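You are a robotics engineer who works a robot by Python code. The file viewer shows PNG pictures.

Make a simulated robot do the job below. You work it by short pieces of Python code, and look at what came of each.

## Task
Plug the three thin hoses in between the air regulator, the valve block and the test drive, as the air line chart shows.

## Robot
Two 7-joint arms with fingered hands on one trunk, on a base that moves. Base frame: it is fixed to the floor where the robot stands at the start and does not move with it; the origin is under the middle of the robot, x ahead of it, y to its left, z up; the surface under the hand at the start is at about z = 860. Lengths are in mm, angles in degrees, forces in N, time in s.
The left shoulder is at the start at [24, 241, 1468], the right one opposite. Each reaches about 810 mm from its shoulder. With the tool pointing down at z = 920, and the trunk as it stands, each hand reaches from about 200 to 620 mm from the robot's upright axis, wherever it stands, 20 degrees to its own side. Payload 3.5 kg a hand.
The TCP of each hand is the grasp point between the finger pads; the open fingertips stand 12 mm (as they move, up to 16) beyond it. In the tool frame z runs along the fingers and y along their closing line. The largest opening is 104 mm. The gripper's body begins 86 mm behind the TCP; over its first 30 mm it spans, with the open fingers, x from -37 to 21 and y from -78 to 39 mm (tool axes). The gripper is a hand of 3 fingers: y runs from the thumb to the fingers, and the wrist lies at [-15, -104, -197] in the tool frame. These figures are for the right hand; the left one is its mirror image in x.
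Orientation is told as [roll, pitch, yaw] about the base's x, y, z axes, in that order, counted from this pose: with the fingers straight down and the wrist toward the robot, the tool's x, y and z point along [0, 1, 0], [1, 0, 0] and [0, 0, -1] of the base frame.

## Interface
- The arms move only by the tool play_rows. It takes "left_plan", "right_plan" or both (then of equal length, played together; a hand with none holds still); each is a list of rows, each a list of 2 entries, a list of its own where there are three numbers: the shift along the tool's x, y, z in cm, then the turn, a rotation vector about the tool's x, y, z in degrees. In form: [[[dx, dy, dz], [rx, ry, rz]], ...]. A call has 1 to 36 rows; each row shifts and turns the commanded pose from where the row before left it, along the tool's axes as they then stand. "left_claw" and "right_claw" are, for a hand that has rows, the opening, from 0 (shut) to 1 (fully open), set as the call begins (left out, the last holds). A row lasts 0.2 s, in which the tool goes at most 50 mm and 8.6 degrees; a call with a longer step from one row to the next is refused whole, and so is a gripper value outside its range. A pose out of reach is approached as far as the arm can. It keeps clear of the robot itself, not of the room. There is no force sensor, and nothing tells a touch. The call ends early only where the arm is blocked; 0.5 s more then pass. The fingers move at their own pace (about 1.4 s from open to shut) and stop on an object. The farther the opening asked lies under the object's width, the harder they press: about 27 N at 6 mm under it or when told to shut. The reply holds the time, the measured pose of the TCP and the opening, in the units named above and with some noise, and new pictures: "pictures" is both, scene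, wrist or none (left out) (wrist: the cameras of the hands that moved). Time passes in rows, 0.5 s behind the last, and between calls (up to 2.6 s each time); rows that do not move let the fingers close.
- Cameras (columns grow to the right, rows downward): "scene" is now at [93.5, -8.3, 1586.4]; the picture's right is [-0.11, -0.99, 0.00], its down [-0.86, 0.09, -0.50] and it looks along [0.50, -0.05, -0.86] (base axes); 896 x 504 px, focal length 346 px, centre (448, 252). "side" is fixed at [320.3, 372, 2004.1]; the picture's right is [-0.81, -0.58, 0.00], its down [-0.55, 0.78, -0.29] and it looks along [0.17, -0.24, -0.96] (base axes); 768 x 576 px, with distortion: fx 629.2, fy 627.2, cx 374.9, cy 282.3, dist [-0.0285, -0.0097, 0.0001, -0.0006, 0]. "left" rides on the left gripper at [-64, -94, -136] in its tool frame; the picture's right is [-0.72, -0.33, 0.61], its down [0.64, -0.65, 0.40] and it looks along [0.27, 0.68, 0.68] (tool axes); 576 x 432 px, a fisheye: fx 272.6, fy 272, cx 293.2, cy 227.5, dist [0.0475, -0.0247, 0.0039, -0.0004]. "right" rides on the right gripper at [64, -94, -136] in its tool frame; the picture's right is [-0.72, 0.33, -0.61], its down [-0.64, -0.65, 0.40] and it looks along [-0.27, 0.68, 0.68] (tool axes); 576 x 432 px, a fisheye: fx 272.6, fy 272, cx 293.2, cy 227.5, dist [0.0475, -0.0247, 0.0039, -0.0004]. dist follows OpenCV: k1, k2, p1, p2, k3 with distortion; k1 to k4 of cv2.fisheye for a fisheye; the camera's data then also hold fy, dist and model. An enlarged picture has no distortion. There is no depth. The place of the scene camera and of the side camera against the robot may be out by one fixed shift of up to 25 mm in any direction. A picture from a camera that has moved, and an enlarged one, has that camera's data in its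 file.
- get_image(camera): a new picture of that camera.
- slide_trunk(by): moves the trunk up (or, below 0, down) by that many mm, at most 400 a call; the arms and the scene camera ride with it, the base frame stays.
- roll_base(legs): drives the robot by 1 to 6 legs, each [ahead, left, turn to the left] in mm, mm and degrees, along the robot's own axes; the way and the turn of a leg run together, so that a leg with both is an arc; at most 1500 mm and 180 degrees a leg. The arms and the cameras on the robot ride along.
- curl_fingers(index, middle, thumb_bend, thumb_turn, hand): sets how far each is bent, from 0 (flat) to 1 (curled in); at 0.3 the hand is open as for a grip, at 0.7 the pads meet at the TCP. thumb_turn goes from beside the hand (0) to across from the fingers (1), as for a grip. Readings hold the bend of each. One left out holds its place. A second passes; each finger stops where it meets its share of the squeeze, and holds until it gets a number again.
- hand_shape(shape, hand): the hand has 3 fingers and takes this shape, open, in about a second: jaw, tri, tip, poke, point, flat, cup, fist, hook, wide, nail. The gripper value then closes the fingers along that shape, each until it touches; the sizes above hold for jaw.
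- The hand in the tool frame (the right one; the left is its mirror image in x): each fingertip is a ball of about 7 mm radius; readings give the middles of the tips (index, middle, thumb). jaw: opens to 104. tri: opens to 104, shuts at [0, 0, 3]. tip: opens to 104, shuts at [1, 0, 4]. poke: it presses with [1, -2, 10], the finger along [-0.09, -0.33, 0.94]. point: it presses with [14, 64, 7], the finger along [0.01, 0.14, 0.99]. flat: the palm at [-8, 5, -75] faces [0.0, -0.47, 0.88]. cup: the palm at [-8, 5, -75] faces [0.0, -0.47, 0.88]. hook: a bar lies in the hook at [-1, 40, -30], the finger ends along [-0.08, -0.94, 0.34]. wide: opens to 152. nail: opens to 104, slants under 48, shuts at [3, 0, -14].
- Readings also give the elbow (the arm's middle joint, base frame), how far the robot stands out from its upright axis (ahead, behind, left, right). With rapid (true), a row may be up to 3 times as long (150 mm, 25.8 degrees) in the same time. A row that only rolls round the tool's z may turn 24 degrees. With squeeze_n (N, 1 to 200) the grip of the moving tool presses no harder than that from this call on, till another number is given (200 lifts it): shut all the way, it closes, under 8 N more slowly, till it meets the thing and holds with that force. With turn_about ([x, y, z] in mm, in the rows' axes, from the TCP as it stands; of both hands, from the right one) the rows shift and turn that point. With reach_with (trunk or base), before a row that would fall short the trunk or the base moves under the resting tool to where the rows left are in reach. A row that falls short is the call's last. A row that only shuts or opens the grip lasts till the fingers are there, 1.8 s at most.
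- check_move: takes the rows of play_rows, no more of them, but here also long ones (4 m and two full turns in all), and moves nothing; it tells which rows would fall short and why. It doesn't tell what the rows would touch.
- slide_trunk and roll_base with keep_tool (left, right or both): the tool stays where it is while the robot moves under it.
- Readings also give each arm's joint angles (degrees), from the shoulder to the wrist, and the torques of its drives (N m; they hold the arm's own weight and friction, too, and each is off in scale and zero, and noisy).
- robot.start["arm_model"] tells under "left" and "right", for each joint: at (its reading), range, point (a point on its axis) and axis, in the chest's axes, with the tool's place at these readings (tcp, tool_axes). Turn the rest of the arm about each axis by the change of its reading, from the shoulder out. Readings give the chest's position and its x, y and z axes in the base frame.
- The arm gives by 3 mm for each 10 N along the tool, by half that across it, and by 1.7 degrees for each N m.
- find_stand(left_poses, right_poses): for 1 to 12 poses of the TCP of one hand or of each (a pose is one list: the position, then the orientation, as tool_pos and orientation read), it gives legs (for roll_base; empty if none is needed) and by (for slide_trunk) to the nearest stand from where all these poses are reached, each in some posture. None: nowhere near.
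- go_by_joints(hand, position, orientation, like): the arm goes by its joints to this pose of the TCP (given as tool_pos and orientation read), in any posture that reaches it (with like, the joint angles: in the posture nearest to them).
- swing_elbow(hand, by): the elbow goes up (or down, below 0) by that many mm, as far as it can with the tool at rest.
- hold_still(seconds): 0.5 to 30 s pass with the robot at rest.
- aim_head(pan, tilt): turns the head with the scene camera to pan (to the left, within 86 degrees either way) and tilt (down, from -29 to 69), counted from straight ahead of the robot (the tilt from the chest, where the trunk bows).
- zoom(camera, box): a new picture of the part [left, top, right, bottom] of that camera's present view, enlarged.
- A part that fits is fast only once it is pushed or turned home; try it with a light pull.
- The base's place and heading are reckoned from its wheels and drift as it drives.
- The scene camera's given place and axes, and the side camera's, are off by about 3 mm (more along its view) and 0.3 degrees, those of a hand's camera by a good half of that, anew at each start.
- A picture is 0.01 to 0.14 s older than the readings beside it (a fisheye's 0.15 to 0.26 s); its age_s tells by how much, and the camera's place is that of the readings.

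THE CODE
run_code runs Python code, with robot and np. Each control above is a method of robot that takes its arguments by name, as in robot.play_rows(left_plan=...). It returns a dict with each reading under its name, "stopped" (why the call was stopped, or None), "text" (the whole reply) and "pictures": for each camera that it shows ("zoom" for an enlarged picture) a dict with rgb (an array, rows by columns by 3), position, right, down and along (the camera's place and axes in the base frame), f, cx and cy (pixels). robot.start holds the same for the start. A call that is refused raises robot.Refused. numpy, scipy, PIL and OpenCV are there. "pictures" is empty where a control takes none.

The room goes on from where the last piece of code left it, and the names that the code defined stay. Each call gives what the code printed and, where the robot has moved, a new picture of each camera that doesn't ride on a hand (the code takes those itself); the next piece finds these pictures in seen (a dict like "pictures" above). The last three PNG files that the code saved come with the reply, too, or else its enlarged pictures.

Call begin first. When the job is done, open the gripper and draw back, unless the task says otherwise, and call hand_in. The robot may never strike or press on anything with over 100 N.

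Request:
begin()

```text
The code runs in /workdir/runs/start0.
clock: 0.0
left_tool_pos: [441.1, 248.3, 1183.3]
left_orientation: [-0.1, 0.0, 0.1]
left_gripper_width: 103.8
left_shape: jaw
left_bend: [0.3, 0.3, 0.3, 0.97]
left_fingertips: [[-5.1, 58.0, 2.7], [11.1, 59.0, 2.8], [0.3, -59.0, 2.0]]
left_joint angles: [18.0, 22.7, -9.9, 123.4, 17.7, -98.6, 20.5]
left_joint torques: [6.26, 3.14, 2.91, 2.99, -0.26, 0.76, -0.02]
left_elbow: [133.7, 352.5, 1208.0]
right_tool_pos: [379.7, -153.7, 1216.0]
right_orientation: [0.1, -0.1, 0.0]
right_gripper_width: 103.5
right_shape: jaw
right_bend: [0.3, 0.3, 0.3, 0.97]
right_fingertips: [[6.3, 58.4, 3.4], [-10.8, 58.5, 3.6], [1.1, -58.6, 2.3]]
right_joint angles: [14.7, -2.5, -16.1, 136.9, -9.3, -115.2, 10.0]
right_joint torques: [7.8, -2.31, -0.07, 3.28, -0.03, 0.57, 0.03]
right_elbow: [123.4, -220.0, 1179.2]
trunk travel left (down, up): [-563.0, 192.0]
robot x, y, heading: [1.8, -2.8, 0.0]
stands out: [517.0, 240.0, 418.0, 295.0]
chest position: [3.7, -0.6, 1468.9]
chest axes: [[1.0, 0.0, -0.0099], [0.0, 1.0, 0.0], [0.0099, 0.0, 1.0]]
head pan, tilt: [-6.0, 59.9]
at 0 s; pictures: scene, side
```

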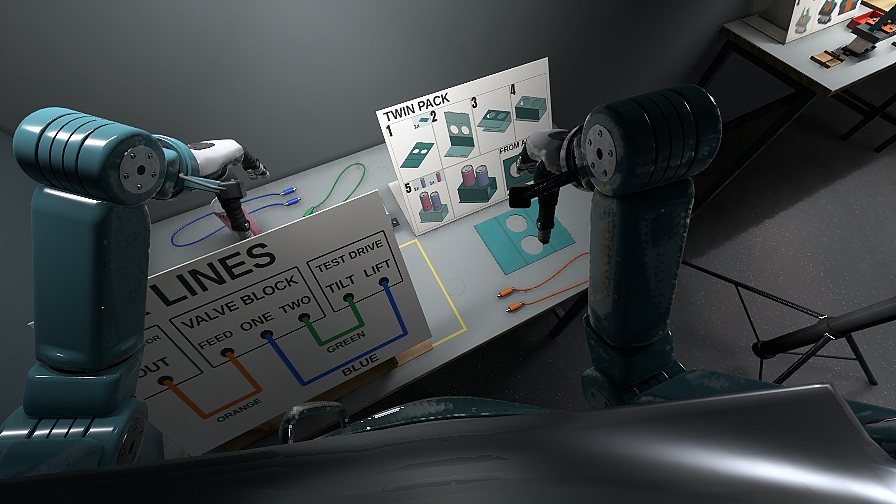

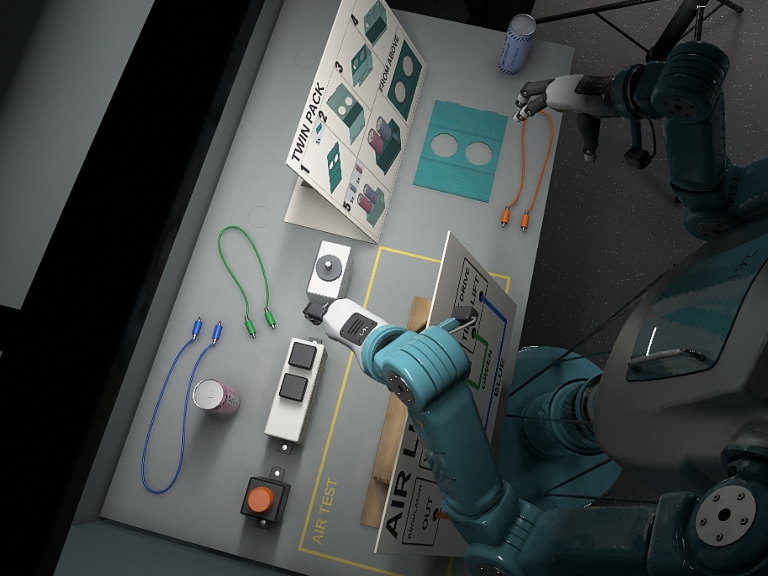

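```python
from PIL import Image
import json
def save(p,name):
    Image.fromarray(np.asarray(p['rgb']).astype(np.uint8)).save(name)
print(robot.start.keys())
print(robot.start['arm_model'])
for k,v in robot.start['pictures'].items():
    print(k,{a:b for a,b in v.items() if a!='rgb'})
z=robot.zoom(camera='scene',box=[100,170,460,470]); save(z['pictures']['zoom'],'a.png')
z=robot.zoom(camera='side',box=[120,200,440,560]); save(z['pictures']['zoom'],'b.png')
z=robot.zoom(camera='side',box=[360,200,560,576]); save(z['pictures']['zoom'],'c.png')
print({a:b for a,b in z['pictures']['zoom'].items() if a!='rgb'}, z['pictures']['zoom']['rgb'].shape)
```

```text
dict_keys(['stopped', 'text', 'clock', 'left_tool_pos', 'left_orientation', 'left_gripper_width', 'left_shape', 'left_bend', 'left_fingertips', 'left_joint angles', 'left_joint torques', 'left_elbow', 'right_tool_pos', 'right_orientation', 'right_gripper_width', 'right_shape', 'right_bend', 'right_fingertips', 'right_joint angles', 'right_joint torques', 'right_elbow', 'trunk travel left (down, up)', 'robot x, y, heading', 'stands out', 'chest position', 'chest axes', 'head pan, tilt', 'pictures', 'arm_model'])
{'left': {'at': [17.95, 22.73, -9.93, 123.4, 17.71, -98.61, 20.45], 'range': [[-66.0, 170.0], [-23.0, 147.0], [-147.0, 147.0], [2.0, 144.0], [-164.0, 164.0], [-115.0, 115.0], [-172.0, 172.0]], 'point': [[20.0, 173.5, 0.0], [20.0, 240.5, 0.0], [45.7, 275.5, -79.4], [133.3, 352.5, -257.7], [212.5, 328.5, -214.1], [334.2, 263.1, -84.7], [367.8, 263.1, -128.3]], 'axis': [[0.0, -1.0, 0.0], [0.9513, 0.0, 0.3083], [-0.2843, -0.3865, 0.8774], [-0.0466, -0.9085, -0.4153], [-0.643, 0.3455, -0.6835], [-0.277, -0.937, -0.213], [-0.6097, 0.0001, 0.7926]], 'slides': [False, False, False, False, False, False, False], 'tcp': [440.6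, 248.0, -280.9], 'tool_axes': [[0.0, 1.0, -0.0001], [1.0, 0.0, 0.01], [0.01, -0.0001, -1.0]]}, 'right': {'at': [14.73, -2.49, -16.07, 136.9, -9.28, -115.15, 9.99], 'range': [[-66.0, 170.0], [-23.0, 147.0], [-147.0, 147.0], [2.0, 144.0], [-164.0, 164.0], [-115.0, 115.0], [-172.0, 172.0]], 'point': [[20.0, -173.5, 0.0], [20.0, -240.5, 0.0], [43.0, -236.6, -87.4], [123.2, -219.5, -284.1], [187.5, -198.8, -219.2], [272.2, -169.1, -52.5], [305.7, -169.1, -96.1]], 'axis': [[0.0, -1.0, 0.0], [-0.9671, 0.0, -0.2543], [0.2541, 0.0435, -0.9662], [0.2783, -0.96, 0.0299], [0.4474, 0.1571, 0.8804], [0.1375, -0.9848, 0.1059], [0.6098, -0.0001, -0.7926]], 'slides': [False, False, False, False, False, False, False], 'tcp': [378.6, -154.0, -248.7], 'tool_axes': [[0.0, 1.0, -0.0001], [1.0, 0.0, 0.01], [0.01, -0.0001, -1.0]]}}
scene {'position': array([  93.5,   -8.3, 1586.4]), 'right': array([-0.1053, -0.9944,  0.    ]), 'down': array([-0.8602,  0.0911, -0.5017]), 'along': array([ 0.4989, -0.0528, -0.865 ]), 'f': 346.1, 'cx': 448.0, 'cy': 252.0, 'age_s': 0.043}
right {'position': array([ 284.3,  -90.1, 1350.4]), 'right': array([ 0.3252, -0.7188,  0.6145]), 'down': array([-0.6529, -0.6408, -0.4039]), 'along': array([ 0.684 , -0.2699, -0.6777]), 'f': 272.6, 'cx': 293.2, 'cy': 227.5, 'fy': 272.0, 'dist': array([ 0.0475, -0.0247,  0.0039, -0.0004]), 'model': 'fisheye', 'age_s': 0.207}
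left {'position': array([ 347.1,  183.8, 1318. ]), 'right': array([-0.3269, -0.7188, -0.6135]), 'down': array([-0.6525,  0.6413, -0.4036]), 'along': array([ 0.6836,  0.2684, -0.6788]), 'f': 272.6, 'cx': 293.2, 'cy': 227.5, 'fy': 272.0, 'dist': array([ 0.0475, -0.0247,  0.0039, -0.0004]), 'model': 'fisheye', 'age_s': 0.192}
side {'position': array([ 320.3,  372. , 2004.1]), 'right': array([-0.8147, -0.5799,  0.    ]), 'down': array([-0.5548,  0.7795, -0.2907]), 'along': array([ 0.1686, -0.2368, -0.9568]), 'f': 629.2, 'cx': 374.9, 'cy': 282.3, 'fy': 627.2, 'dist': array([-0.0285, -0.0097,  0.0001, -0.0006,  0.    ]), 'model': 'radial', 'age_s': 0.105}
{'position': array([ 320.3,  372. , 2004.1]), 'right': array([-0.8147, -0.5799,  0.    ]), 'down': array([-0.5548,  0.7795, -0.2907]), 'along': array([ 0.1686, -0.2368, -0.9568]), 'f': 952.6, 'cx': 253.6, 'cy': 125.3, 'age_s': 0.105} (576, 768, 3)
at 0 s; pictures: a.png, b.png, c.png
```

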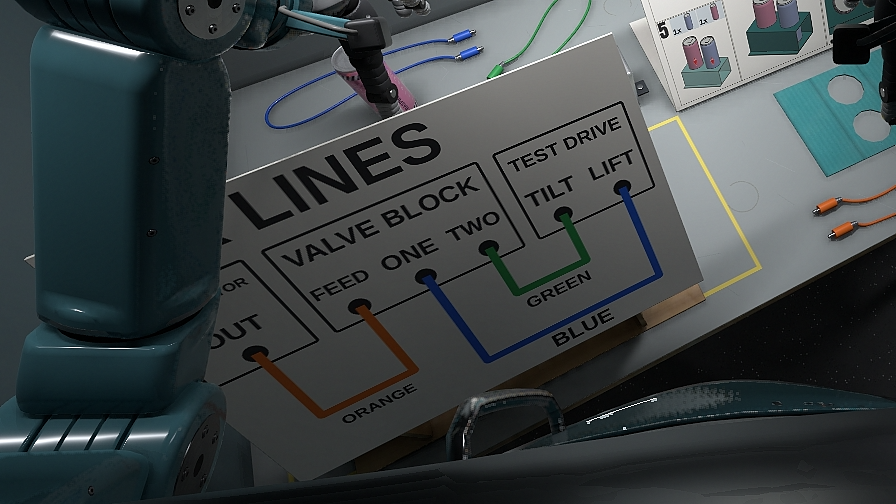

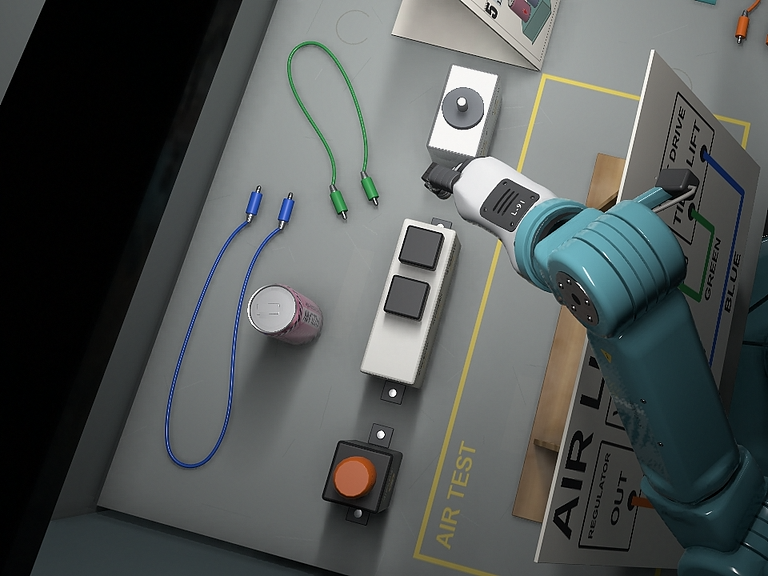

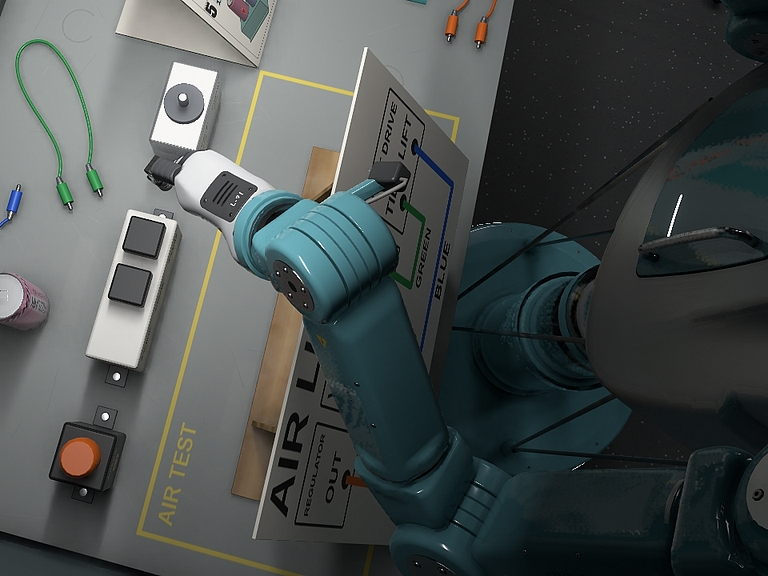

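```python
l=robot.get_image(camera='left')['pictures']['left']; save(l,'a.png')
r=robot.get_image(camera='right')['pictures']['right']; save(r,'b.png')
z=robot.zoom(camera='side',box=[220,220,400,560]); save(z['pictures']['zoom'],'c.png')
```

```text
at 0 s; pictures: a.png, b.png, c.png
```

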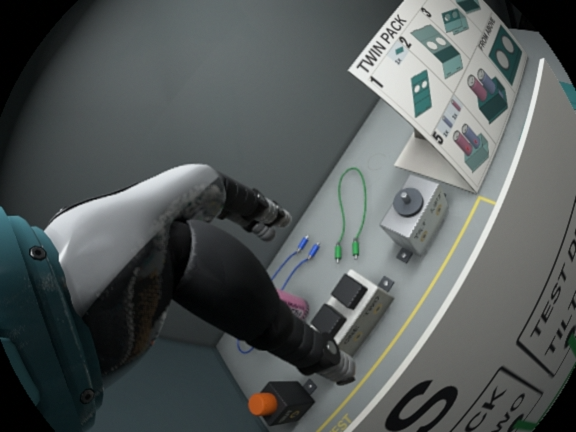

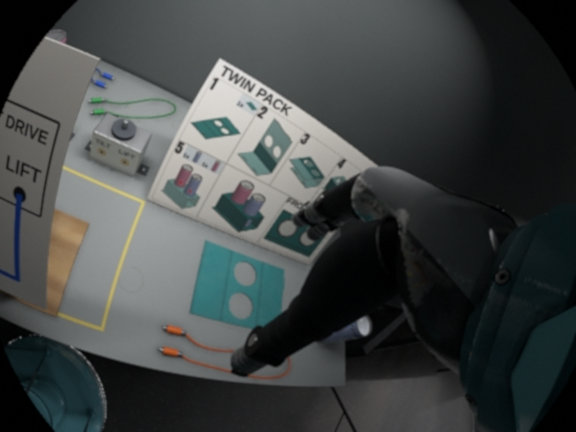

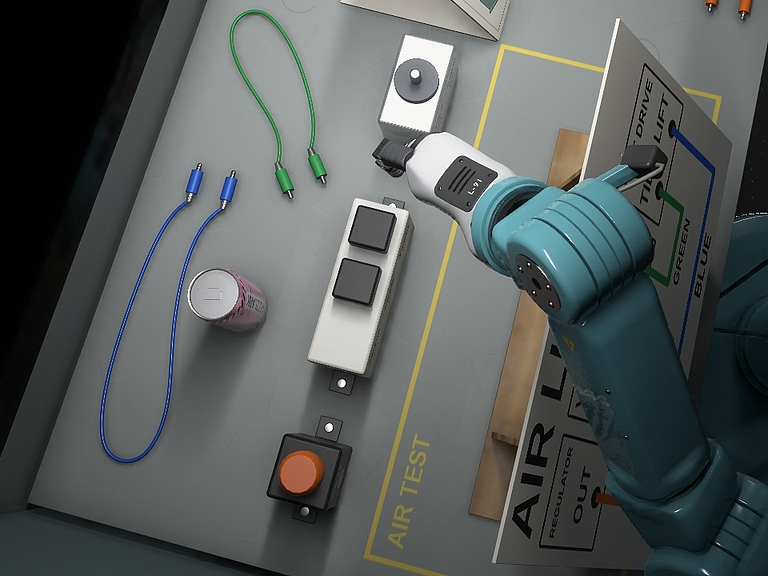

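```python
z1=robot.zoom(camera='left',box=[370,160,470,270])['pictures']['zoom']; save(z1,'a.png')
z2=robot.zoom(camera='left',box=[240,260,420,430])['pictures']['zoom']; save(z2,'b.png')
z3=robot.zoom(camera='right',box=[70,95,170,185])['pictures']['zoom']; save(z3,'c.png')
for z in (z1,z2,z3): print({a:b for a,b in z.items() if a!='rgb'}, z['rgb'].shape)
```

```text
{'position': array([ 347.1,  183.8, 1318. ]), 'right': array([-0.3269, -0.7188, -0.6135]), 'down': array([-0.6525,  0.6413, -0.4036]), 'along': array([ 0.6836,  0.2684, -0.6788]), 'f': 1223.3, 'cx': -353.2, 'cy': 355.1, 'age_s': 0.192} (576, 576, 3)
{'position': array([ 347.1,  183.8, 1318. ]), 'right': array([-0.3269, -0.7188, -0.6135]), 'down': array([-0.6525,  0.6413, -0.4036]), 'along': array([ 0.6836,  0.2684, -0.6788]), 'f': 669.3, 'cx': 162.5, 'cy': -81.0, 'age_s': 0.192} (576, 576, 3)
{'position': array([ 284.3,  -90.1, 1350.4]), 'right': array([ 0.3252, -0.7188,  0.6145]), 'down': array([-0.6529, -0.6408, -0.4039]), 'along': array([ 0.684 , -0.2699, -0.6777]), 'f': 863.4, 'cx': 994.0, 'cy': 655.7, 'age_s': 0.207} (576, 576, 3)
at 0 s; pictures: a.png, b.png, c.png
```

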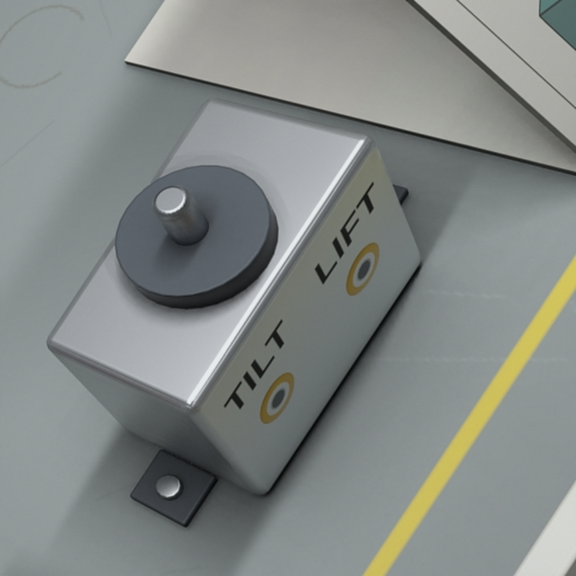

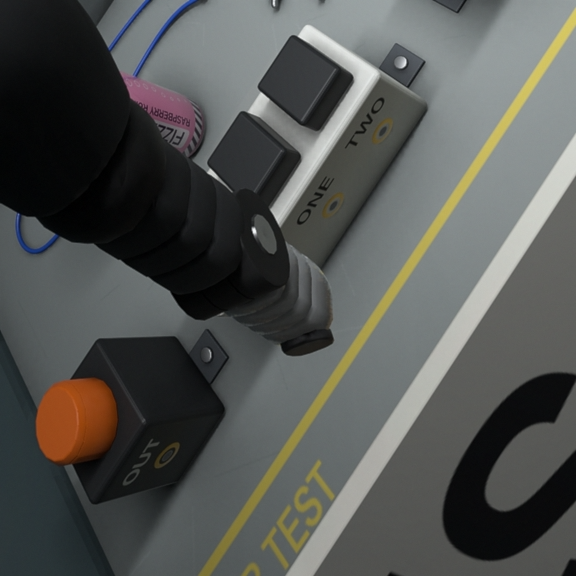

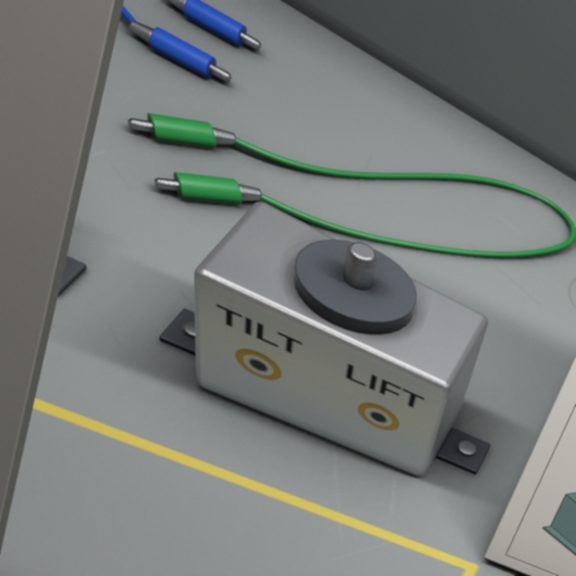

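```python
import cv2
from scipy.spatial.transform import Rotation as Rot
def ray(p,u,v):
    f=p['f']; fy=p.get('fy',f); m=p.get('model')
    K=np.array([[f,0,p['cx']],[0,fy,p['cy']],[0,0,1.]])
    if m=='fisheye':
        xd=(u-p['cx'])/f; yd=(v-p['cy'])/fy; rd=np.hypot(xd,yd); k=p['dist']; th=rd
        for i in range(30):
            g=th*(1+k[0]*th**2+k[1]*th**4+k[2]*th**6+k[3]*th**8)-rd
            dg=1+3*k[0]*th**2+5*k[1]*th**4+7*k[2]*th**6+9*k[3]*th**8
            th-=g/dg
        s=np.sin(th)/max(rd,1e-9); c=np.array([xd*s,yd*s,np.cos(th)])
    elif m=='radial':
        x=cv2.undistortPoints(np.array([[[u,v]]],float),K,np.array(p['dist']))[0,0]; c=np.array([x[0],x[1],1])
    else:
        c=np.array([(u-p['cx'])/f,(v-p['cy'])/fy,1])
    d=c[0]*np.array(p['right'])+c[1]*np.array(p['down'])+c[2]*np.array(p['along'])
    return np.array(p['position'],float),d/np.linalg.norm(d)
def proj(p,X):
    d=np.array(X,float)-p['position']; c=np.array([d@p['right'],d@p['down'],d@p['along']])
    f=p['f']; fy=p.get('fy',f); m=p.get('model')
    if m=='fisheye':
        r=np.hypot(c[0],c[1]); th=np.arctan2(r,c[2]); k=p['dist']
        rd=th*(1+k[0]*th**2+k[1]*th**4+k[2]*th**6+k[3]*th**8)
        return np.array([p['cx']+f*rd*c[0]/r,p['cy']+fy*rd*c[1]/r])
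    x,y=c[0]/c[2],c[1]/c[2]
    if m=='radial':
        k=p['dist']; r2=x*x+y*y; s=1+k[0]*r2+k[1]*r2*r2+k[4]*r2**3
        x,y=x*s+2*k[2]*x*y+k[3]*(r2+2*x*x), y*s+k[2]*(r2+2*y*y)+2*k[3]*x*y
    return np.array([p['cx']+f*x,p['cy']+fy*y])
def onz(p,u,v,z):
    o,d=ray(p,u,v); return o+d*(z-o[2])/d[2]
def tri(*obs):
    A=np.zeros((3,3)); b=np.zeros(3); rs=[]
    for p,u,v in obs:
        o,d=ray(p,u,v); M=np.eye(3)-np.outer(d,d); A+=M; b+=M@o; rs.append((o,M))
    X=np.linalg.solve(A,b)
    return X,[round(float(np.linalg.norm(M@(X-o))),2) for o,M in rs]
np.set_printoptions(precision=1,suppress=True,linewidth=150)
S0=robot.start['pictures']['side']; C0=robot.start['pictures']['scene']
print('TILT',tri((z1,277,398),(z3,258,364)))
print('LIFT',tri((z1,363,269),(z3,378,416)))
print('shaft',tri((z1,171,200),(z3,362,251)))
print('screw',tri((z1,168,487),(z3,190,329)))
print('chart TR',tri((l,543,59),(r,100,56)),tri((S0,449,231),(C0,378,189)))
print('yellow corner',tri((l,495,202),(r,143,203)),tri((S0,380,248),(C0,416,240)))
print('shaft side',onz(S0,329,265,950))
for n,(u,v) in dict(yellowFR=(380,248),yellowFL=(300,550),yellowNR=(510,278),tabNR=(574,46),tabFL=(101,516),tabN=(535,280),tabF=(283,0),wood1=(415,297),wood2=(361,524),or1=(505,217),or2=(526,221),g1=(250,327),g2=(270,318),b1=(197,327),b2=(217,331),can=(222,401)).items():
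    print(n,onz(S0,u,v,860))
```

```text
TILT (array([554.3, 150.4, 892.5]), [0.31, 0.31])
LIFT (array([572.4, 101. , 894.5]), [0.43, 0.43])
shaft (array([591.5, 136.6, 968.8]), [1.01, 1.01])
screw (array([568. , 198.6, 857.2]), [1.07, 1.07])
chart TR (array([ 420.1,   56. , 1215.7]), [0.08, 0.08]) (array([ 421.6,   56.7, 1210. ]), [1.38, 1.38])
yellow corner (array([527.7,  17. , 885.1]), [9.38, 9.38]) (array([556.1,  23.9, 856.1]), [1.69, 1.69])
shaft side [590.7 132.  950. ]
yellowFR [554.2  26.5 860. ]
yellowFL [349.8 548.9 860. ]
yellowNR [316.9 -67.6 860. ]
tabNR [ 481.6 -598.5  860. ]
tabFL [661.4 706.2 860. ]
tabN [275.8 -92.  860. ]
tabF [1068.8 -328.1  860. ]
wood1 [443.4  68.7 860. ]
wood2 [290.2 455.2 860. ]
or1 [ 391.5 -169.2  860. ]
or2 [ 353.4 -186.   860. ]
g1 [660.8 294.8 860. ]
g2 [641.1 259.6 860. ]
b1 [741.4 352.3 860. ]
b2 [706.  336.5 860. ]
can [616.3 431.2 860. ]
at 0 s; pictures: none, as the robot has not moved
```

```python
hA=robot.aim_head(pan=55,tilt=35)['pictures']['scene']; save(hA,'a.png')
hB=robot.aim_head(pan=-75,tilt=50)['pictures']['scene']; save(hB,'b.png')
hC=robot.aim_head(pan=85,tilt=60)['pictures']['scene']; save(hC,'c.png')
o=robot.aim_head(pan=20,tilt=50); hD=o['pictures']['scene']
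print(o['text'])
```

```text
clock: 8.8
left_tool_pos: [441.1, 248.3, 1183.3]
left_orientation: [-0.1, 0.0, 0.1]
left_gripper_width: 103.8
left_shape: jaw
left_bend: [0.3, 0.3, 0.3, 0.97]
left_fingertips: [[-5.1, 58.0, 2.7], [11.1, 59.0, 2.8], [0.3, -59.0, 2.0]]
left_joint angles: [18.0, 22.7, -9.9, 123.4, 17.7, -98.6, 20.5]
left_joint torques: [6.08, 2.98, 2.93, 3.05, -0.21, 0.73, 0.02]
left_elbow: [133.9, 351.5, 1208.1]
right_tool_pos: [379.7, -153.7, 1216.0]
right_orientation: [0.1, -0.1, 0.0]
right_gripper_width: 103.5
right_shape: jaw
right_bend: [0.3, 0.3, 0.3, 0.97]
right_fingertips: [[6.3, 58.4, 3.4], [-10.8, 58.5, 3.6], [1.1, -58.6, 2.3]]
right_joint angles: [14.7, -2.5, -16.1, 136.9, -9.3, -115.2, 10.0]
right_joint torques: [7.83, -2.41, 0.19, 3.51, -0.02, 0.59, 0.04]
right_elbow: [123.4, -220.0, 1179.2]
trunk travel left (down, up): [-563.0, 192.0]
robot x, y, heading: [1.8, -2.8, 0.0]
stands out: [517.0, 240.0, 418.0, 295.0]
chest position: [3.7, -0.6, 1468.9]
chest axes: [[1.0, 0.0, -0.0099], [0.0, 1.0, 0.0], [0.0099, 0.0, 1.0]]
head pan, tilt: [20.0, 50.1]
at 9 s; pictures: scene, side, a.png, b.png, c.png
```

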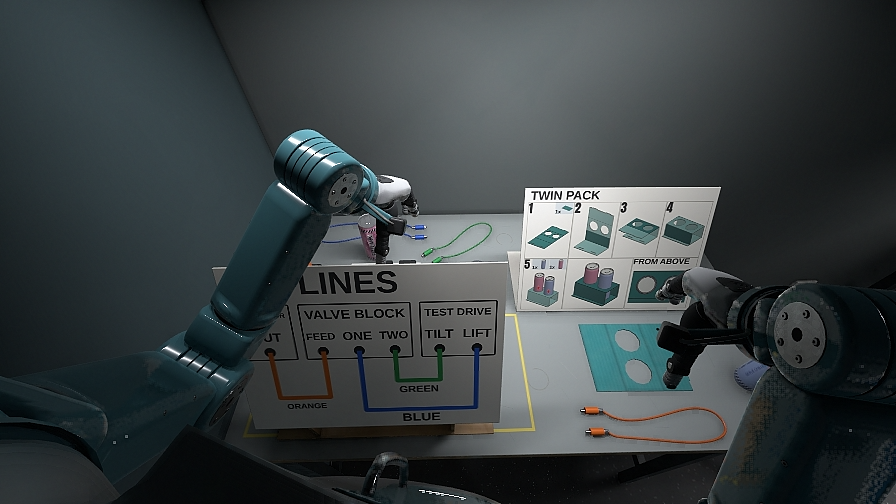

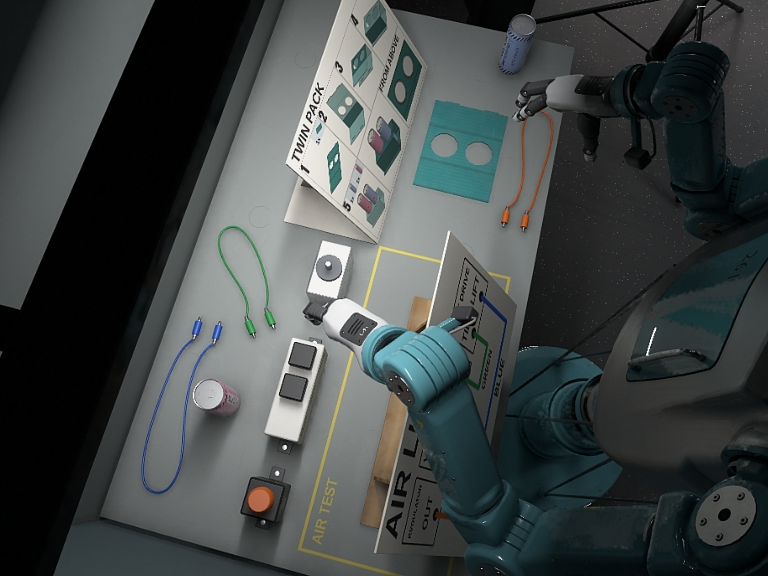

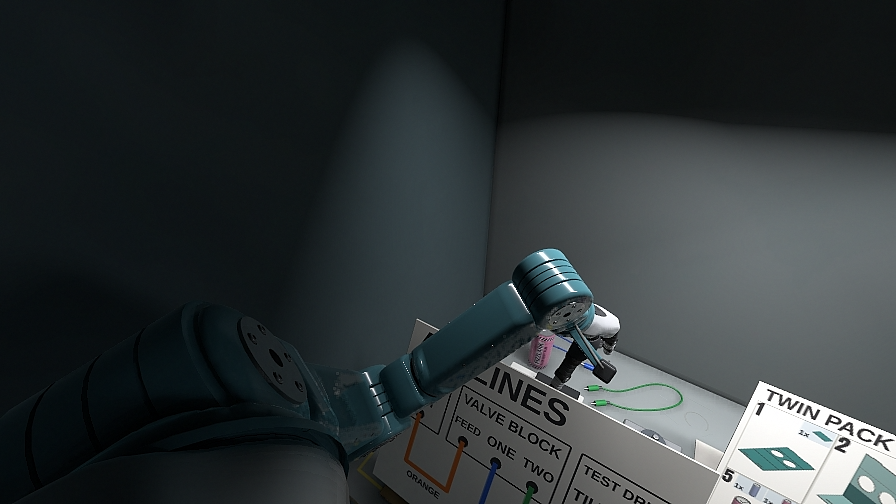

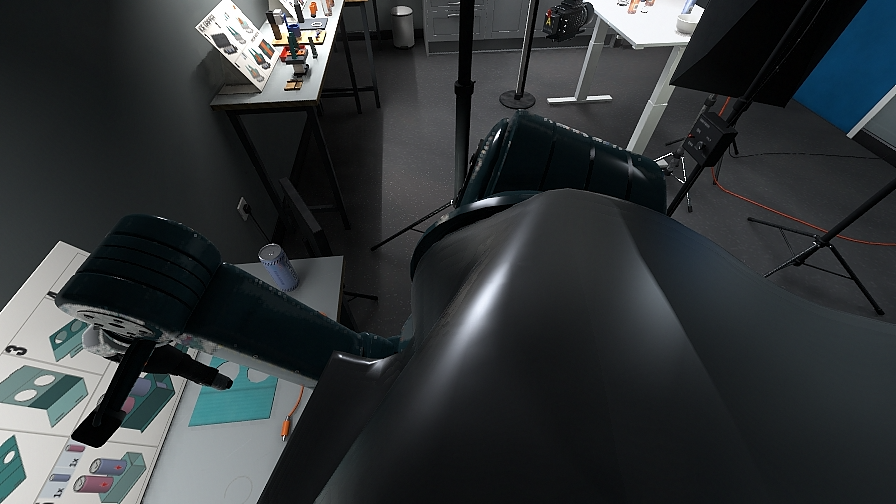

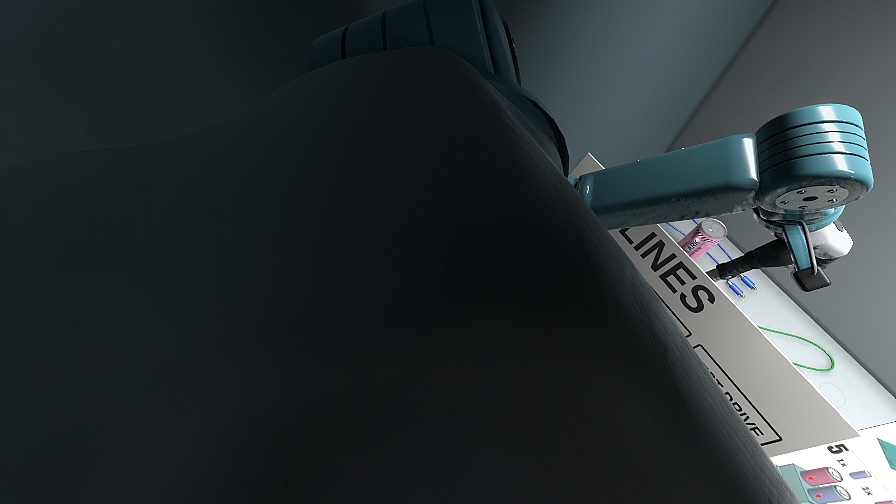

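```python
TH=np.radians(21.3)
U=np.array([np.cos(TH),np.sin(TH),0]); V=np.array([-np.sin(TH),np.cos(TH),0]); Z=np.array([0,0,1.])
RT=np.array([U,V,Z])
def T(X): return RT@np.array(X,float)
def B(x): return RT.T@np.array(x,float)
def tt(*obs):
    X,e=tri(*obs); return T(X),e
print('chart TR',tt((S0,449,231),(hD,508,262)))
print('chart TL',tt((S0,375,552),(hD,212,267),(hA,415,318)))
print('chart BR',tt((S0,516,304),(hD,499,423)))
print('twin TL',tt((S0,286,162),(hD,526,187),(l,349,69),(r,220,58)))
print('twin TR',tt((hD,721,187),(C0,548,57)))
print('twin BL',tt((S0,376,242),(hD,516,311),(r,148,200)))
print('twin back',tt((S0,284,220),(hD,508,252)))
print('can top',tt((S0,208,394),(hC,713,227)))
print('blue can top',tt((S0,522,25),(hB,269,253)))
print('table NR',tt((S0,574,46),(hB,343,256)))
print('or1',tt((S0,505,217),(hD,593,410),(r,174,330)))
print('or2',tt((S0,526,221),(hD,598,432),(r,170,351)))
for n,(u,v) in dict(yellowFR=(380,248),yellowFL=(300,550),yellowNR=(510,278),tabNR=(574,46),tabFL=(101,516),tabN=(535,280),tabF=(283,0),tabL=(280,567),g1=(250,327),g2=(270,318),b1=(197,327),b2=(217,331),bloop=(152,492),gloop=(230,226),oloop=(543,112)).items():
    print(n,T(onz(S0,u,v,858)))
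for n,(u,v) in dict(wood1=(415,297),wood2=(361,524)).items(): print(n,T(onz(S0,u,v,875)))
print('wood front',T(onz(hD,494,433,870)),T(onz(hD,278,438,870)))
print('table edge',T(onz(hD,230,458,857)),T(onz(hD,700,450,857)))
print('tripod foot',T(onz(hB,372,249,0)),T(onz(C0,875,384,0)),T(onz(C0,760,380,0)),T(onz(C0,683,262,0)),'other',T(onz(hB,748,219,0)),T(onz(hB,882,313,0)))
print('pole',tt((C0,762,349),(hB,459,215)))
print('corner', [T(onz(hA,u,v,z)) for (u,v) in [(487,270)] for z in (900,1000,1100)], [T(onz(hD,262,140,z)) for z in (900,1000,1100)])
print('ports',T([554.3,150.4,892.5]),T([572.4,101,894.5]))
print('OUT', T(onz(z2,167,455,893)),'ONE',T(onz(z2,333,205,893)),'TWO',T(onz(z2,382,131,893)))
```

```text
chart TR (array([ 413.2,  -99.7, 1209.9]), [0.77, 0.77])
chart TL (array([ 410.2,  319.3, 1213.7]), [2.39, 0.87, 3.24])
chart BR (array([ 263.9, -100.9,  948.3]), [1.52, 1.52])
twin TL (array([ 680.4, -185.2, 1125.7]), [0.53, 0.69, 2.51, 2.86])
twin TR (array([ 684.1, -613.2, 1116.8]), [1.15, 1.15])
twin BL (array([ 536.9, -186.5,  855.6]), [1.73, 2.76, 1.48])
twin back (array([ 722.6, -187.7,  860.7]), [0.51, 0.51])
can top (array([720.6, 181.7, 992.6]), [2.99, 2.99])
blue can top (array([ 359.2, -654. ,  984.2]), [2.29, 2.29])
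table NR (array([ 228.9, -744.8,  847.5]), [1.29, 1.29])
or1 (array([ 303.6, -301.9,  860.9]), [2.24, 2.31, 0.08])
or2 (array([ 263.5, -299.7,  866.2]), [1.23, 0.94, 1.71])
yellowFR [ 526.1 -177.3  858. ]
yellowFL [525.4 384.6 858. ]
yellowNR [ 270.4 -178.8  858. ]
tabNR [ 230.9 -734.2  858. ]
tabFL [873.5 418.  858. ]
tabN [ 223.2 -186.6  858. ]
tabF [ 877.4 -695.6  858. ]
tabL [550.7 418.8 858. ]
g1 [723.2  34.3 858. ]
g2 [692.    8.6 858. ]
b1 [819.4  58.6 858. ]
b2 [780.6  56.7 858. ]
bloop [801. 358. 858.]
gloop [ 822.3 -150.2  858. ]
oloop [ 269.6 -554.2  858. ]
wood1 [438.  -92.8 875. ]
wood2 [435.7 317.5 875. ]
wood front [264.5 -98.9 870. ] [264.9 312.4 870. ]
table edge [235.8 398.  857. ] [ 229.6 -488.   857. ]
tripod foot [  311.8 -1512.      0. ] [ -537.8 -1805.9     0. ] [ -297.3 -1376.9     0. ] [  285.3 -1524.5     0. ] other [-2137.2 -1500.8     0. ] [-2370.6  -767.1     0. ]
pole (array([  76.4,  115.6, 1783.6]), [45.23, 45.23])
corner [array([951.8, 459. , 900. ]), array([ 835.3,  403.4, 1000. ]), array([ 718.8,  347.9, 1100. ])] [array([1237.7,  642.3,  900. ]), array([1076.4,  549.7, 1000. ]), array([ 915.1,  457. , 1100. ])]
ports [571.1 -61.2 892.5] [ 570.  -113.8  894.5]
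OUT [571.9 326.6 893. ] ONE [571.6 137.1 893. ] TWO [571.5  81.2 893. ]
at 9 s; pictures: none, as the robot has not moved
```

```python
AM=robot.start['arm_model']
def rv(a,deg): return Rot.from_rotvec(np.array(a)/np.linalg.norm(a)*np.radians(deg)).as_matrix()
def fk_full(hand,q):
    m=AM[hand]; R=np.eye(3); t=np.zeros(3); pts=[]; axs=[]
    for i in range(7):
        a=np.array(m['axis'][i]); p=np.array(m['point'][i])
        pts.append(R@p+t); axs.append(R@a)
        Ri=rv(a,q[i]-m['at'][i]); t=t+R@(p-Ri@p); R=R@Ri
    return np.array(pts),np.array(axs),R@np.array(m['tcp'])+t,R@np.array(m['tool_axes']).T
np.set_printoptions(precision=3)
for h in ('left','right'):
    a=fk_full(h,[0]*7); print(h); [print(x) for x in a]
np.set_printoptions(precision=1)
```

```text
left
[[  20.     173.5      0.   ]
 [  20.     240.5      0.   ]
 [  19.98   240.535  -90.498]
 [  48.801  240.55  -301.597]
 [  20.073  240.552 -390.616]
 [  20.097  240.561 -579.91 ]
 [  20.143  240.586 -634.955]]
[[ 0. -1.  0.]
 [ 1.  0.  0.]
 [-0. -0.  1.]
 [ 0. -1. -0.]
 [-0. -0.  1.]
 [ 0. -1. -0.]
 [-0. -0.  1.]]
[ -15.189  225.506 -800.3  ]
[[-0.     0.799 -0.602]
 [ 1.     0.    -0.   ]
 [ 0.    -0.602 -0.799]]
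right
[[  20.    -173.5      0.   ]
 [  20.    -240.5      0.   ]
 [  20.021 -240.53   -90.46 ]
 [  48.689 -240.528 -301.632]
 [  19.962 -240.479 -390.793]
 [  19.986 -240.503 -580.121]
 [  19.955 -240.485 -635.105]]
[[ 0. -1.  0.]
 [-1.  0. -0.]
 [ 0.  0. -1.]
 [-0. -1. -0.]
 [ 0.  0. -1.]
 [ 0. -1. -0.]
 [ 0.  0. -1.]]
[ -15.311 -225.346 -800.502]
[[-0.     0.799 -0.602]
 [ 1.     0.     0.   ]
 [ 0.    -0.602 -0.799]]
at 9 s; pictures: none, as the robot has not moved
```

```python
import time, warnings
warnings.filterwarnings('ignore')
LIM=np.array(AM['right']['range'])
Z0={h:fk_full(h,[0]*7) for h in ('left','right')}
SG={'left':1,'right':-1}
def Rz(a): c,s=np.cos(np.radians(a)),np.sin(np.radians(a)); return np.array([[c,-s,0],[s,c,0],[0,0,1.]])
def Ry(a): c,s=np.cos(np.radians(a)),np.sin(np.radians(a)); return np.array([[c,0,s],[0,1,0],[-s,0,c]])
def Rx(a): c,s=np.cos(np.radians(a)),np.sin(np.radians(a)); return np.array([[1,0,0],[0,c,-s],[0,s,c]])
E0=np.array([28.7,0,-301.6]); F0=np.array([-28.7,0,-278.4])
WT={h:Z0[h][3].T@(Z0[h][0][5]-Z0[h][2]) for h in Z0}
R0ORI=np.array([[0,1,0],[1,0,0],[0,0,-1.]]).T
def ori2R(o): return Rot.from_euler('xyz',o,degrees=True).as_matrix()@R0ORI
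def R2ori(R): return Rot.from_matrix(R@R0ORI.T).as_euler('xyz',degrees=True)
def wrap(a): return (a+180)%360-180
def ik_all(hand,p,R,N=72):
    # p,R in chest frame -> arrays q, elbow, wrist, shoulder
    s=SG[hand]; S=np.array([20,240.5*s,0]); W=p+R@WT[hand]; d=W-S; D=np.linalg.norm(d)
    l1,l2=np.linalg.norm(E0),np.linalg.norm(F0)
    c=(D*D-l1*l1-l2*l2)/(2*l1*l2)
    if abs(c)>=1: return None
    q4=np.degrees(np.arccos(c))+np.degrees(np.arctan2(28.7,301.6)+np.arctan2(28.7,278.4))
    w0=E0+Ry(-q4)@F0; a=w0/D; b=np.array([0,1.,0]); A0=np.array([a,b,np.cross(a,b)]).T
    n=d/D; e1=np.cross(n,[0.01,0.02,1.]); e1/=np.linalg.norm(e1); e2=np.cross(n,e1)
    ph=np.linspace(0,2*np.pi,N,endpoint=False); bb=np.cos(ph)[:,None]*e1+np.sin(ph)[:,None]*e2
    A1=np.stack([np.tile(n,(N,1)),bb,np.cross(n,bb)],2); Ru=A1@A0.T
    e=Rot.from_matrix(Ru).as_euler('YXZ',degrees=True)
    Rw=np.transpose(Ru@Ry(-q4),(0,2,1))@(R@Z0[hand][3].T)
    w=Rot.from_matrix(Rw).as_euler('ZYZ',degrees=True)
    El=S+Ru@E0; Q=[];EE=[]
    for e_ in (e,np.stack([e[:,0]+180,180-e[:,1],e[:,2]+180],1)):
        for w_ in (w,np.stack([w[:,0]+180,-w[:,1],w[:,2]+180],1)):
            Q.append(wrap(np.stack([-e_[:,0],s*e_[:,1],s*e_[:,2],np.full(N,q4),s*w_[:,0],-w_[:,1],s*w_[:,2]],1))); EE.append(El)
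    Q=np.concatenate(Q); EE=np.concatenate(EE)
    mg=np.minimum(Q-LIM[:,0],LIM[:,1]-Q).min(1); ok=mg>0
    if not ok.any(): return None
    return Q[ok],EE[ok],W,S,mg[ok]
# obstacles in table frame
def d_rect(P,o,a,b):
    la,lb=np.linalg.norm(a),np.linalg.norm(b); a=a/la; b=b/lb; d=P-o
    x=np.clip(d@a,0,la); y=np.clip(d@b,0,lb)
    return np.linalg.norm(d-x[...,None]*a-y[...,None]*b,axis=-1)
def d_box(P,lo,hi): return np.linalg.norm(np.maximum(0,np.maximum(np.array(lo)-P,P-np.array(hi))),axis=-1)
A=lambda *x: np.array(x,float)
def d_obs(P,detail=False):
    D={'chart':d_rect(P,A(264,-101,948),A(0,421,0),A(149,0,265)),
       'prop':d_box(P,[264,-100,850],[400,320,1000]),
       'twinF':d_rect(P,A(537,-615,857),A(0,430,0),A(146,0,268)),
       'twinB':d_rect(P,A(724,-615,857),A(0,430,0),A(-41,0,268)),
       'can':d_box(P,[690,152,850],[750,212,995]),
       'can2':d_box(P,[330,-685,850],[390,-625,990]),
       'wallL':450-P[...,1],'wallB':900-P[...,0],
       'table':d_box(P,[229,-745,780],[877,420,857])}
    if detail: return {k:float(np.min(v)) for k,v in D.items()}
    return np.min(np.stack(list(D.values())),0)
def toolR(yhead,z=(0,0,-1)):
    y=A(np.cos(np.radians(yhead)),np.sin(np.radians(yhead)),0); z=A(*z); return np.array([np.cross(y,z),y,z]).T
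CAM={'right':A(64,-94,-136),'left':A(-64,-94,-136)}
def evalpose(hand,stand,p,R,N=36):
    # all in table frame; stand=(u,v,heading,z)
    c=A(stand[0],stand[1],stand[3]); Rc=Rz(stand[2])
    r=ik_all(hand,Rc.T@(p-c),Rc.T@R,N)
    if r is None: return None
    Q,E,W,S,mg=r; Ec=E; Wc=W; E=E@Rc.T+c; W=Rc@W+c; S=Rc@S+c
    t=np.linspace(0,1,7)[None,:,None]
    up=S+(E[:,None]-S)*t; fo=E[:,None]+(W-E[:,None])*t
    cl=np.minimum(d_obs(up).min(1)-58,d_obs(fo).min(1)-52)
    cl=np.minimum(cl,d_obs(W)-62)
    # own torso
    foc=Ec[:,None]+(Wc-Ec[:,None])*t
    cl=np.minimum(cl,d_box(foc,[-110,-140,-450],[120,140,150]).min(1)-40)
    return Q,E,cl,mg
def score(hand,stand,p,R):
    r=evalpose(hand,stand,p,R)
    if r is None: return -99,None
    Q,E,cl,mg=r; sc=np.minimum(cl,mg*3); i=sc.argmax(); return sc[i],(Q[i],E[i],cl[i],mg[i])
# test
o=robot.start; Rc=np.array(o['chest axes']).T
r_=ik_all('right',Rc.T@(A(*o['right_tool_pos'])-o['chest position']),Rc.T@ori2R(o['right_orientation']+A(0,3,0)),360)
i=np.abs(r_[0]-o['right_joint angles']).sum(1).argmin(); print(r_[0][i],o['right_joint angles'])
PORT={'LIFT':-113.8,'TILT':-61.2,'TWO':81.2,'ONE':137.1,'FEED':193,'OUT':326.6}
t0=time.time()
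for nm in ('LIFT','TWO','OUT'):
  for hd in (0,30,60,90):
    best=[]
    for v in range(-500,201,70):
        for z in range(1300,1661,60):
            st=(40,v,hd,z); s,d=score('right',st,A(535,PORT[nm],895),toolR(90)); best.append((s,st,d))
    best.sort(key=lambda x:-x[0]); print(nm,best[0])
print(time.time()-t0)
```

```text
[  14.   -15.8   -9.2  135.   -19.7 -114.7   -5.2] [14.7, -2.5, -16.1, 136.9, -9.3, -115.2, 10.0]
LIFT (np.float64(39.021253843058474), (40, -150, 0, 1300), (array([  76.9,    0.8, -116.9,   43.9,  141.1,  -42.1,  -72.4]), array([ 351.1, -368.9, 1218.7]), np.float64(39.021253843058474), np.float64(22.857496271936725)))
LIFT (np.float64(39.021253843058474), (40, -360, 30, 1300), (array([  81.8,    9.1, -125.6,   52.6,  137.3,  -23.5,  -43.4]), array([ 446.4, -431.8, 1240.4]), np.float64(39.021253843058474), np.float64(21.44700302563406)))
LIFT (np.float64(39.02125384305866), (40, 130, 60, 1300), (array([-46.8,  19.6,  69.9,  95.1,  86.8, -90.1, -88. ]), array([ 270.9, -204.1, 1104.6]), np.float64(39.02125384305866), np.float64(19.17692807454611)))
LIFT (np.float64(39.021253843058474), (40, -500, 90, 1300), (array([  85.4,   83.7, -127.1,   96.5,   47.3,  -15.7,   47.7]), array([ 577.7, -425.6, 1278.2]), np.float64(39.021253843058474), np.float64(19.94343355345552)))
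TWO (np.float64(-12.330837881209632), (40, 60, 0, 1300), (array([ 66.2,   6. , -87.9,  46.9, 106.7, -51.8, -63.3]), array([ 337.6, -183.5, 1178.7]), np.float64(-12.330837881209632), np.float64(29.004960124906717)))
TWO (np.float64(74.21976556063585), (40, -80, 30, 1300), (array([ 53.9,  29.9, -70.4,  74.4,  75.6, -47.3, -25.7]), array([ 438.4, -274.2, 1146. ]), np.float64(74.21976556063585), np.float64(52.891719144448615)))
TWO (np.float64(94.25530559374496), (40, -290, 60, 1300), (array([ 38.1,  25.9, -29.7,  67.3,  48.5, -58.3, -18.8]), array([ 456.7, -287. , 1097.1]), np.float64(94.25530559374496), np.float64(48.89231081295796)))
TWO (np.float64(98.94920267892749), (40, -220, 90, 1360), (array([ -4.2,  86.6, -50.5,  99.5,  -8.4, -12.1,  96. ]), array([ 580.3, -184.7, 1318.9]), np.float64(98.94920267892749), np.float64(44.54022527695753)))
OUT (-99, (40, -500, 0, 1300), None)
OUT (np.float64(31.286812899978088), (40, 200, 30, 1360), (array([  81.8,   23.8, -136.6,   69.7,  -14.2,   11. ,  103.8]), array([ 470.2,   51.1, 1298.8]), np.float64(33.51588966024572), np.float64(10.42893763332603)))
OUT (np.float64(82.22983361947762), (40, 200, 60, 1420), (array([  59.2,   64.4, -119.6,   88.3,  -49.4,   -6.2,  125.9]), array([ 546.5,   73.8, 1329.5]), np.float64(83.32138807632973), np.float64(27.409944539825872)))
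OUT (np.float64(97.50615710894704), (40, 200, 90, 1420), (array([  16.1,   85.9, -106.7,   97.9,  106.1,   39.4,  -18.9]), array([ 579.4,  225.7, 1370.6]), np.float64(97.50615710894704), np.float64(40.25528353822865)))
1.1765429973602295
at 9 s; pictures: none, as the robot has not moved
```

```python
qt=[20,30,-40,80,30,-50,20]
for h in ('left','right'):
    a=fk_full(h,qt); r_=ik_all(h,a[2],a[3],720); i=np.abs(r_[0]-qt).sum(1).argmin(); print(r_[0][i],r_[1][i],a[0][3])
poses={n:(A(535,v,895),toolR(90)) for n,v in PORT.items()}
poses.update({'b':(A(819,58,868),toolR(-2)),'b2':(A(781,57,868),toolR(-2)),'o':(A(304,-302,868),toolR(185)),'g':(A(692,9,868),toolR(222)),'grev':(A(692,9,868),toolR(42)),'TILTrev':(A(535,-61,895),toolR(-90))})
res={}
t0=time.time()
for u in (40,):
  for hd in (20,40,60,80,100):
    for v in range(-520,141,60):
        for z in (1290,1350,1410,1470,1530):
            st=(u,v,hd,z); res[st]={n:score('right',st,*p)[0] for n,p in poses.items()}
print(time.time()-t0)
def top(names,k=4):
    L=sorted(res,key=lambda s:-min(res[s][n] for n in names))[:k]
    print(names); [print('  ',s,[round(res[s][n]) for n in names]) for s in L]
for names in (['g'],['b'],['o'],['TILTrev'],['grev','TILTrev'],['b','ONE'],['b','LIFT'],['b','LIFT','ONE'],['grev','TWO','TILT'],['OUT','FEED'],['o','FEED'],['b','grev','LIFT','TILT','TWO','ONE']): top(names)
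```

```text
[ 20.1  30.1 -40.2  80.   30.1 -49.9  20.1] [ 133.4  375.7 -246.3] [ 133.2  375.3 -246.6]
[ 20.1  30.1 -40.2  80.   30.1 -49.9  20.2] [ 133.5 -375.7 -246.2] [ 133.2 -375.4 -246.6]
8.427658319473267
['g']
   (40, 80, 80, 1350) [32]
   (40, 20, 80, 1350) [32]
   (40, 140, 80, 1350) [32]
   (40, -40, 100, 1350) [32]
['b']
   (40, -40, 100, 1410) [65]
   (40, 20, 100, 1410) [65]
   (40, 20, 80, 1410) [65]
   (40, -40, 80, 1410) [65]
['o']
   (40, -280, 20, 1290) [127]
   (40, -40, 20, 1410) [127]
   (40, -40, 20, 1470) [127]
   (40, -40, 20, 1530) [127]
['TILTrev']
   (40, 20, 80, 1350) [80]
   (40, -100, 80, 1410) [79]
   (40, -40, 80, 1410) [79]
   (40, -220, 80, 1350) [78]
['grev', 'TILTrev']
   (40, 20, 60, 1410) [53, 67]
   (40, 20, 60, 1470) [53, 61]
   (40, 80, 60, 1410) [53, 63]
   (40, 80, 60, 1470) [53, 62]
['b', 'ONE']
   (40, -40, 100, 1410) [65, 94]
   (40, 20, 100, 1410) [65, 65]
   (40, 20, 80, 1410) [65, 96]
   (40, -40, 80, 1410) [65, 97]
['b', 'LIFT']
   (40, 80, 60, 1410) [41, 39]
   (40, 140, 60, 1410) [51, 39]
   (40, -40, 80, 1350) [50, 39]
   (40, -40, 80, 1410) [65, 39]
['b', 'LIFT', 'ONE']
   (40, 80, 60, 1410) [41, 39, 77]
   (40, 140, 60, 1410) [51, 39, 73]
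   (40, -40, 80, 1350) [50, 39, 73]
   (40, -40, 80, 1410) [65, 39, 97]
['grev', 'TWO', 'TILT']
   (40, 20, 40, 1290) [50, 77, 41]
   (40, 20, 40, 1350) [53, 64, 41]
   (40, 20, 40, 1410) [53, 55, 41]
   (40, -460, 100, 1290) [53, 94, 41]
['OUT', 'FEED']
   (40, 20, 100, 1410) [94, 95]
   (40, 140, 80, 1470) [91, 93]
   (40, 80, 100, 1410) [94, 90]
   (40, 80, 100, 1470) [90, 90]
['o', 'FEED']
   (40, -100, 80, 1410) [93, 93]
   (40, -220, 100, 1410) [87, 85]
   (40, 80, 60, 1410) [93, 84]
   (40, -40, 80, 1470) [83, 88]
['b', 'grev', 'LIFT', 'TILT', 'TWO', 'ONE']
   (40, 80, 60, 1410) [41, 53, 39, 41, 74, 77]
   (40, 140, 60, 1410) [51, 53, 39, 41, 69, 73]
   (40, -40, 80, 1350) [50, 53, 39, 41, 86, 73]
   (40, -40, 80, 1410) [65, 53, 39, 41, 96, 97]
at 9 s; pictures: none, as the robot has not moved
```

```python
def upd(o_):
    global o; o=o_
    if o.get('stopped'): print('STOPPED:',o['stopped'])
    return o
def stand():
    x,y,h=o['robot x, y, heading']; p=T([x,y,0]); return A(p[0],p[1],h-np.degrees(TH),o['chest position'][2])
def pose(hand='right'): return T(o[hand+'_tool_pos']),RT@ori2R(o[hand+'_orientation'])
def yhead(R): return np.degrees(np.arctan2(R[1,1],R[0,1]))
def armpts(hand='right'):
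    P,ax,p,R=fk_full(hand,o[hand+'_joint angles']); Rc=np.array(o['chest axes']).T; c=np.array(o['chest position'])
    return [T(Rc@P[i]+c) for i in (1,3,5)]
def status(hand='right'):
    p,R=pose(hand); S,E,W=armpts(hand); t=np.linspace(0,1,12)[:,None]
    f=lambda P,r:min((round(v-r),k) for k,v in d_obs(P,True).items())
    print(hand,'tcp',p,'yhead %.1f'%yhead(R),'zax',np.round(R[:,2]*100),'w',o[hand+'_gripper_width'],'q',o[hand+'_joint angles'],'\n   elbow',E,'wrist',W,'clear up',f(S+(E-S)*t,58),'fore',f(E+(W-E)*t,52),'cam',f((p+R@CAM[hand])[None],28),'stand',stand(),'t',o['clock'])
def drive_to(u,v,hd=None,**k):
    s=stand(); d=Rz(s[2]).T@A(u-s[0],v-s[1],0); legs=[]
    if np.hypot(d[0],d[1])>1: legs.append([float(d[0]),float(d[1]),0.])
    if hd is not None and abs(hd-s[2])>0.5: legs.append([0.,0.,float(hd-s[2])])
    return upd(robot.roll_base(legs=legs,**k))
upd(robot.slide_trunk(by=140)); status('left'); status()
drive_to(-90,-230); status('left'); status(); print(o['stands out'])
```

```text
left tcp [ 502.    70.  1321.7] yhead -21.2 zax [  -0.   -0. -100.] w 103.8 q [18.2, 23.7, -10.8, 122.6, 18.5, -98.1, 21.4] 
   elbow [ 254.   284.9 1352.3] wrist [ 409.5  124.  1520.3] clear up (107, 'wallL') fore (113, 'wallL') cam (218, 'chart') stand [   0.7   -3.3  -21.3 1608. ] t 11.1
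right tcp [ 298.  -281.9 1356.3] yhead -21.3 zax [   0.    0. -100.] w 103.5 q [14.4, -4.1, -15.1, 136.3, -10.4, -114.8, 8.1] 
   elbow [  36.1 -240.1 1323.9] wrist [ 194.5 -256.4 1554.1] clear up (349, 'chart') fore (349, 'chart') cam (315, 'chart') stand [   0.7   -3.3  -21.3 1608. ] t 11.1
left tcp [ 410.8 -151.7 1323.2] yhead -21.1 zax [  -0.   -0. -100.] w 103.8 q [18.3, 23.7, -10.8, 122.8, 18.5, -98.3, 21.5] 
   elbow [ 164.9   62.1 1351.7] wrist [ 319.7  -98.1 1520.9] clear up (226, 'chart') fore (225, 'chart') cam (253, 'chart') stand [ -91.3 -223.   -21.  1607.7] t 13.1
right tcp [ 209.  -502.6 1356.7] yhead -21.2 zax [   0.   -0. -100.] w 103.5 q [14.4, -4.1, -15.1, 136.3, -10.4, -114.9, 8.1] 
   elbow [ -52.4 -463.3 1323.9] wrist [ 106.1 -478.9 1554.2] clear up (475, 'can2') fore (481, 'can2') cam (467, 'chart') stand [ -91.3 -223.   -21.  1607.7] t 13.1
[517.0, 240.0, 425.0, 295.0]
at 13 s; pictures: scene, side
```

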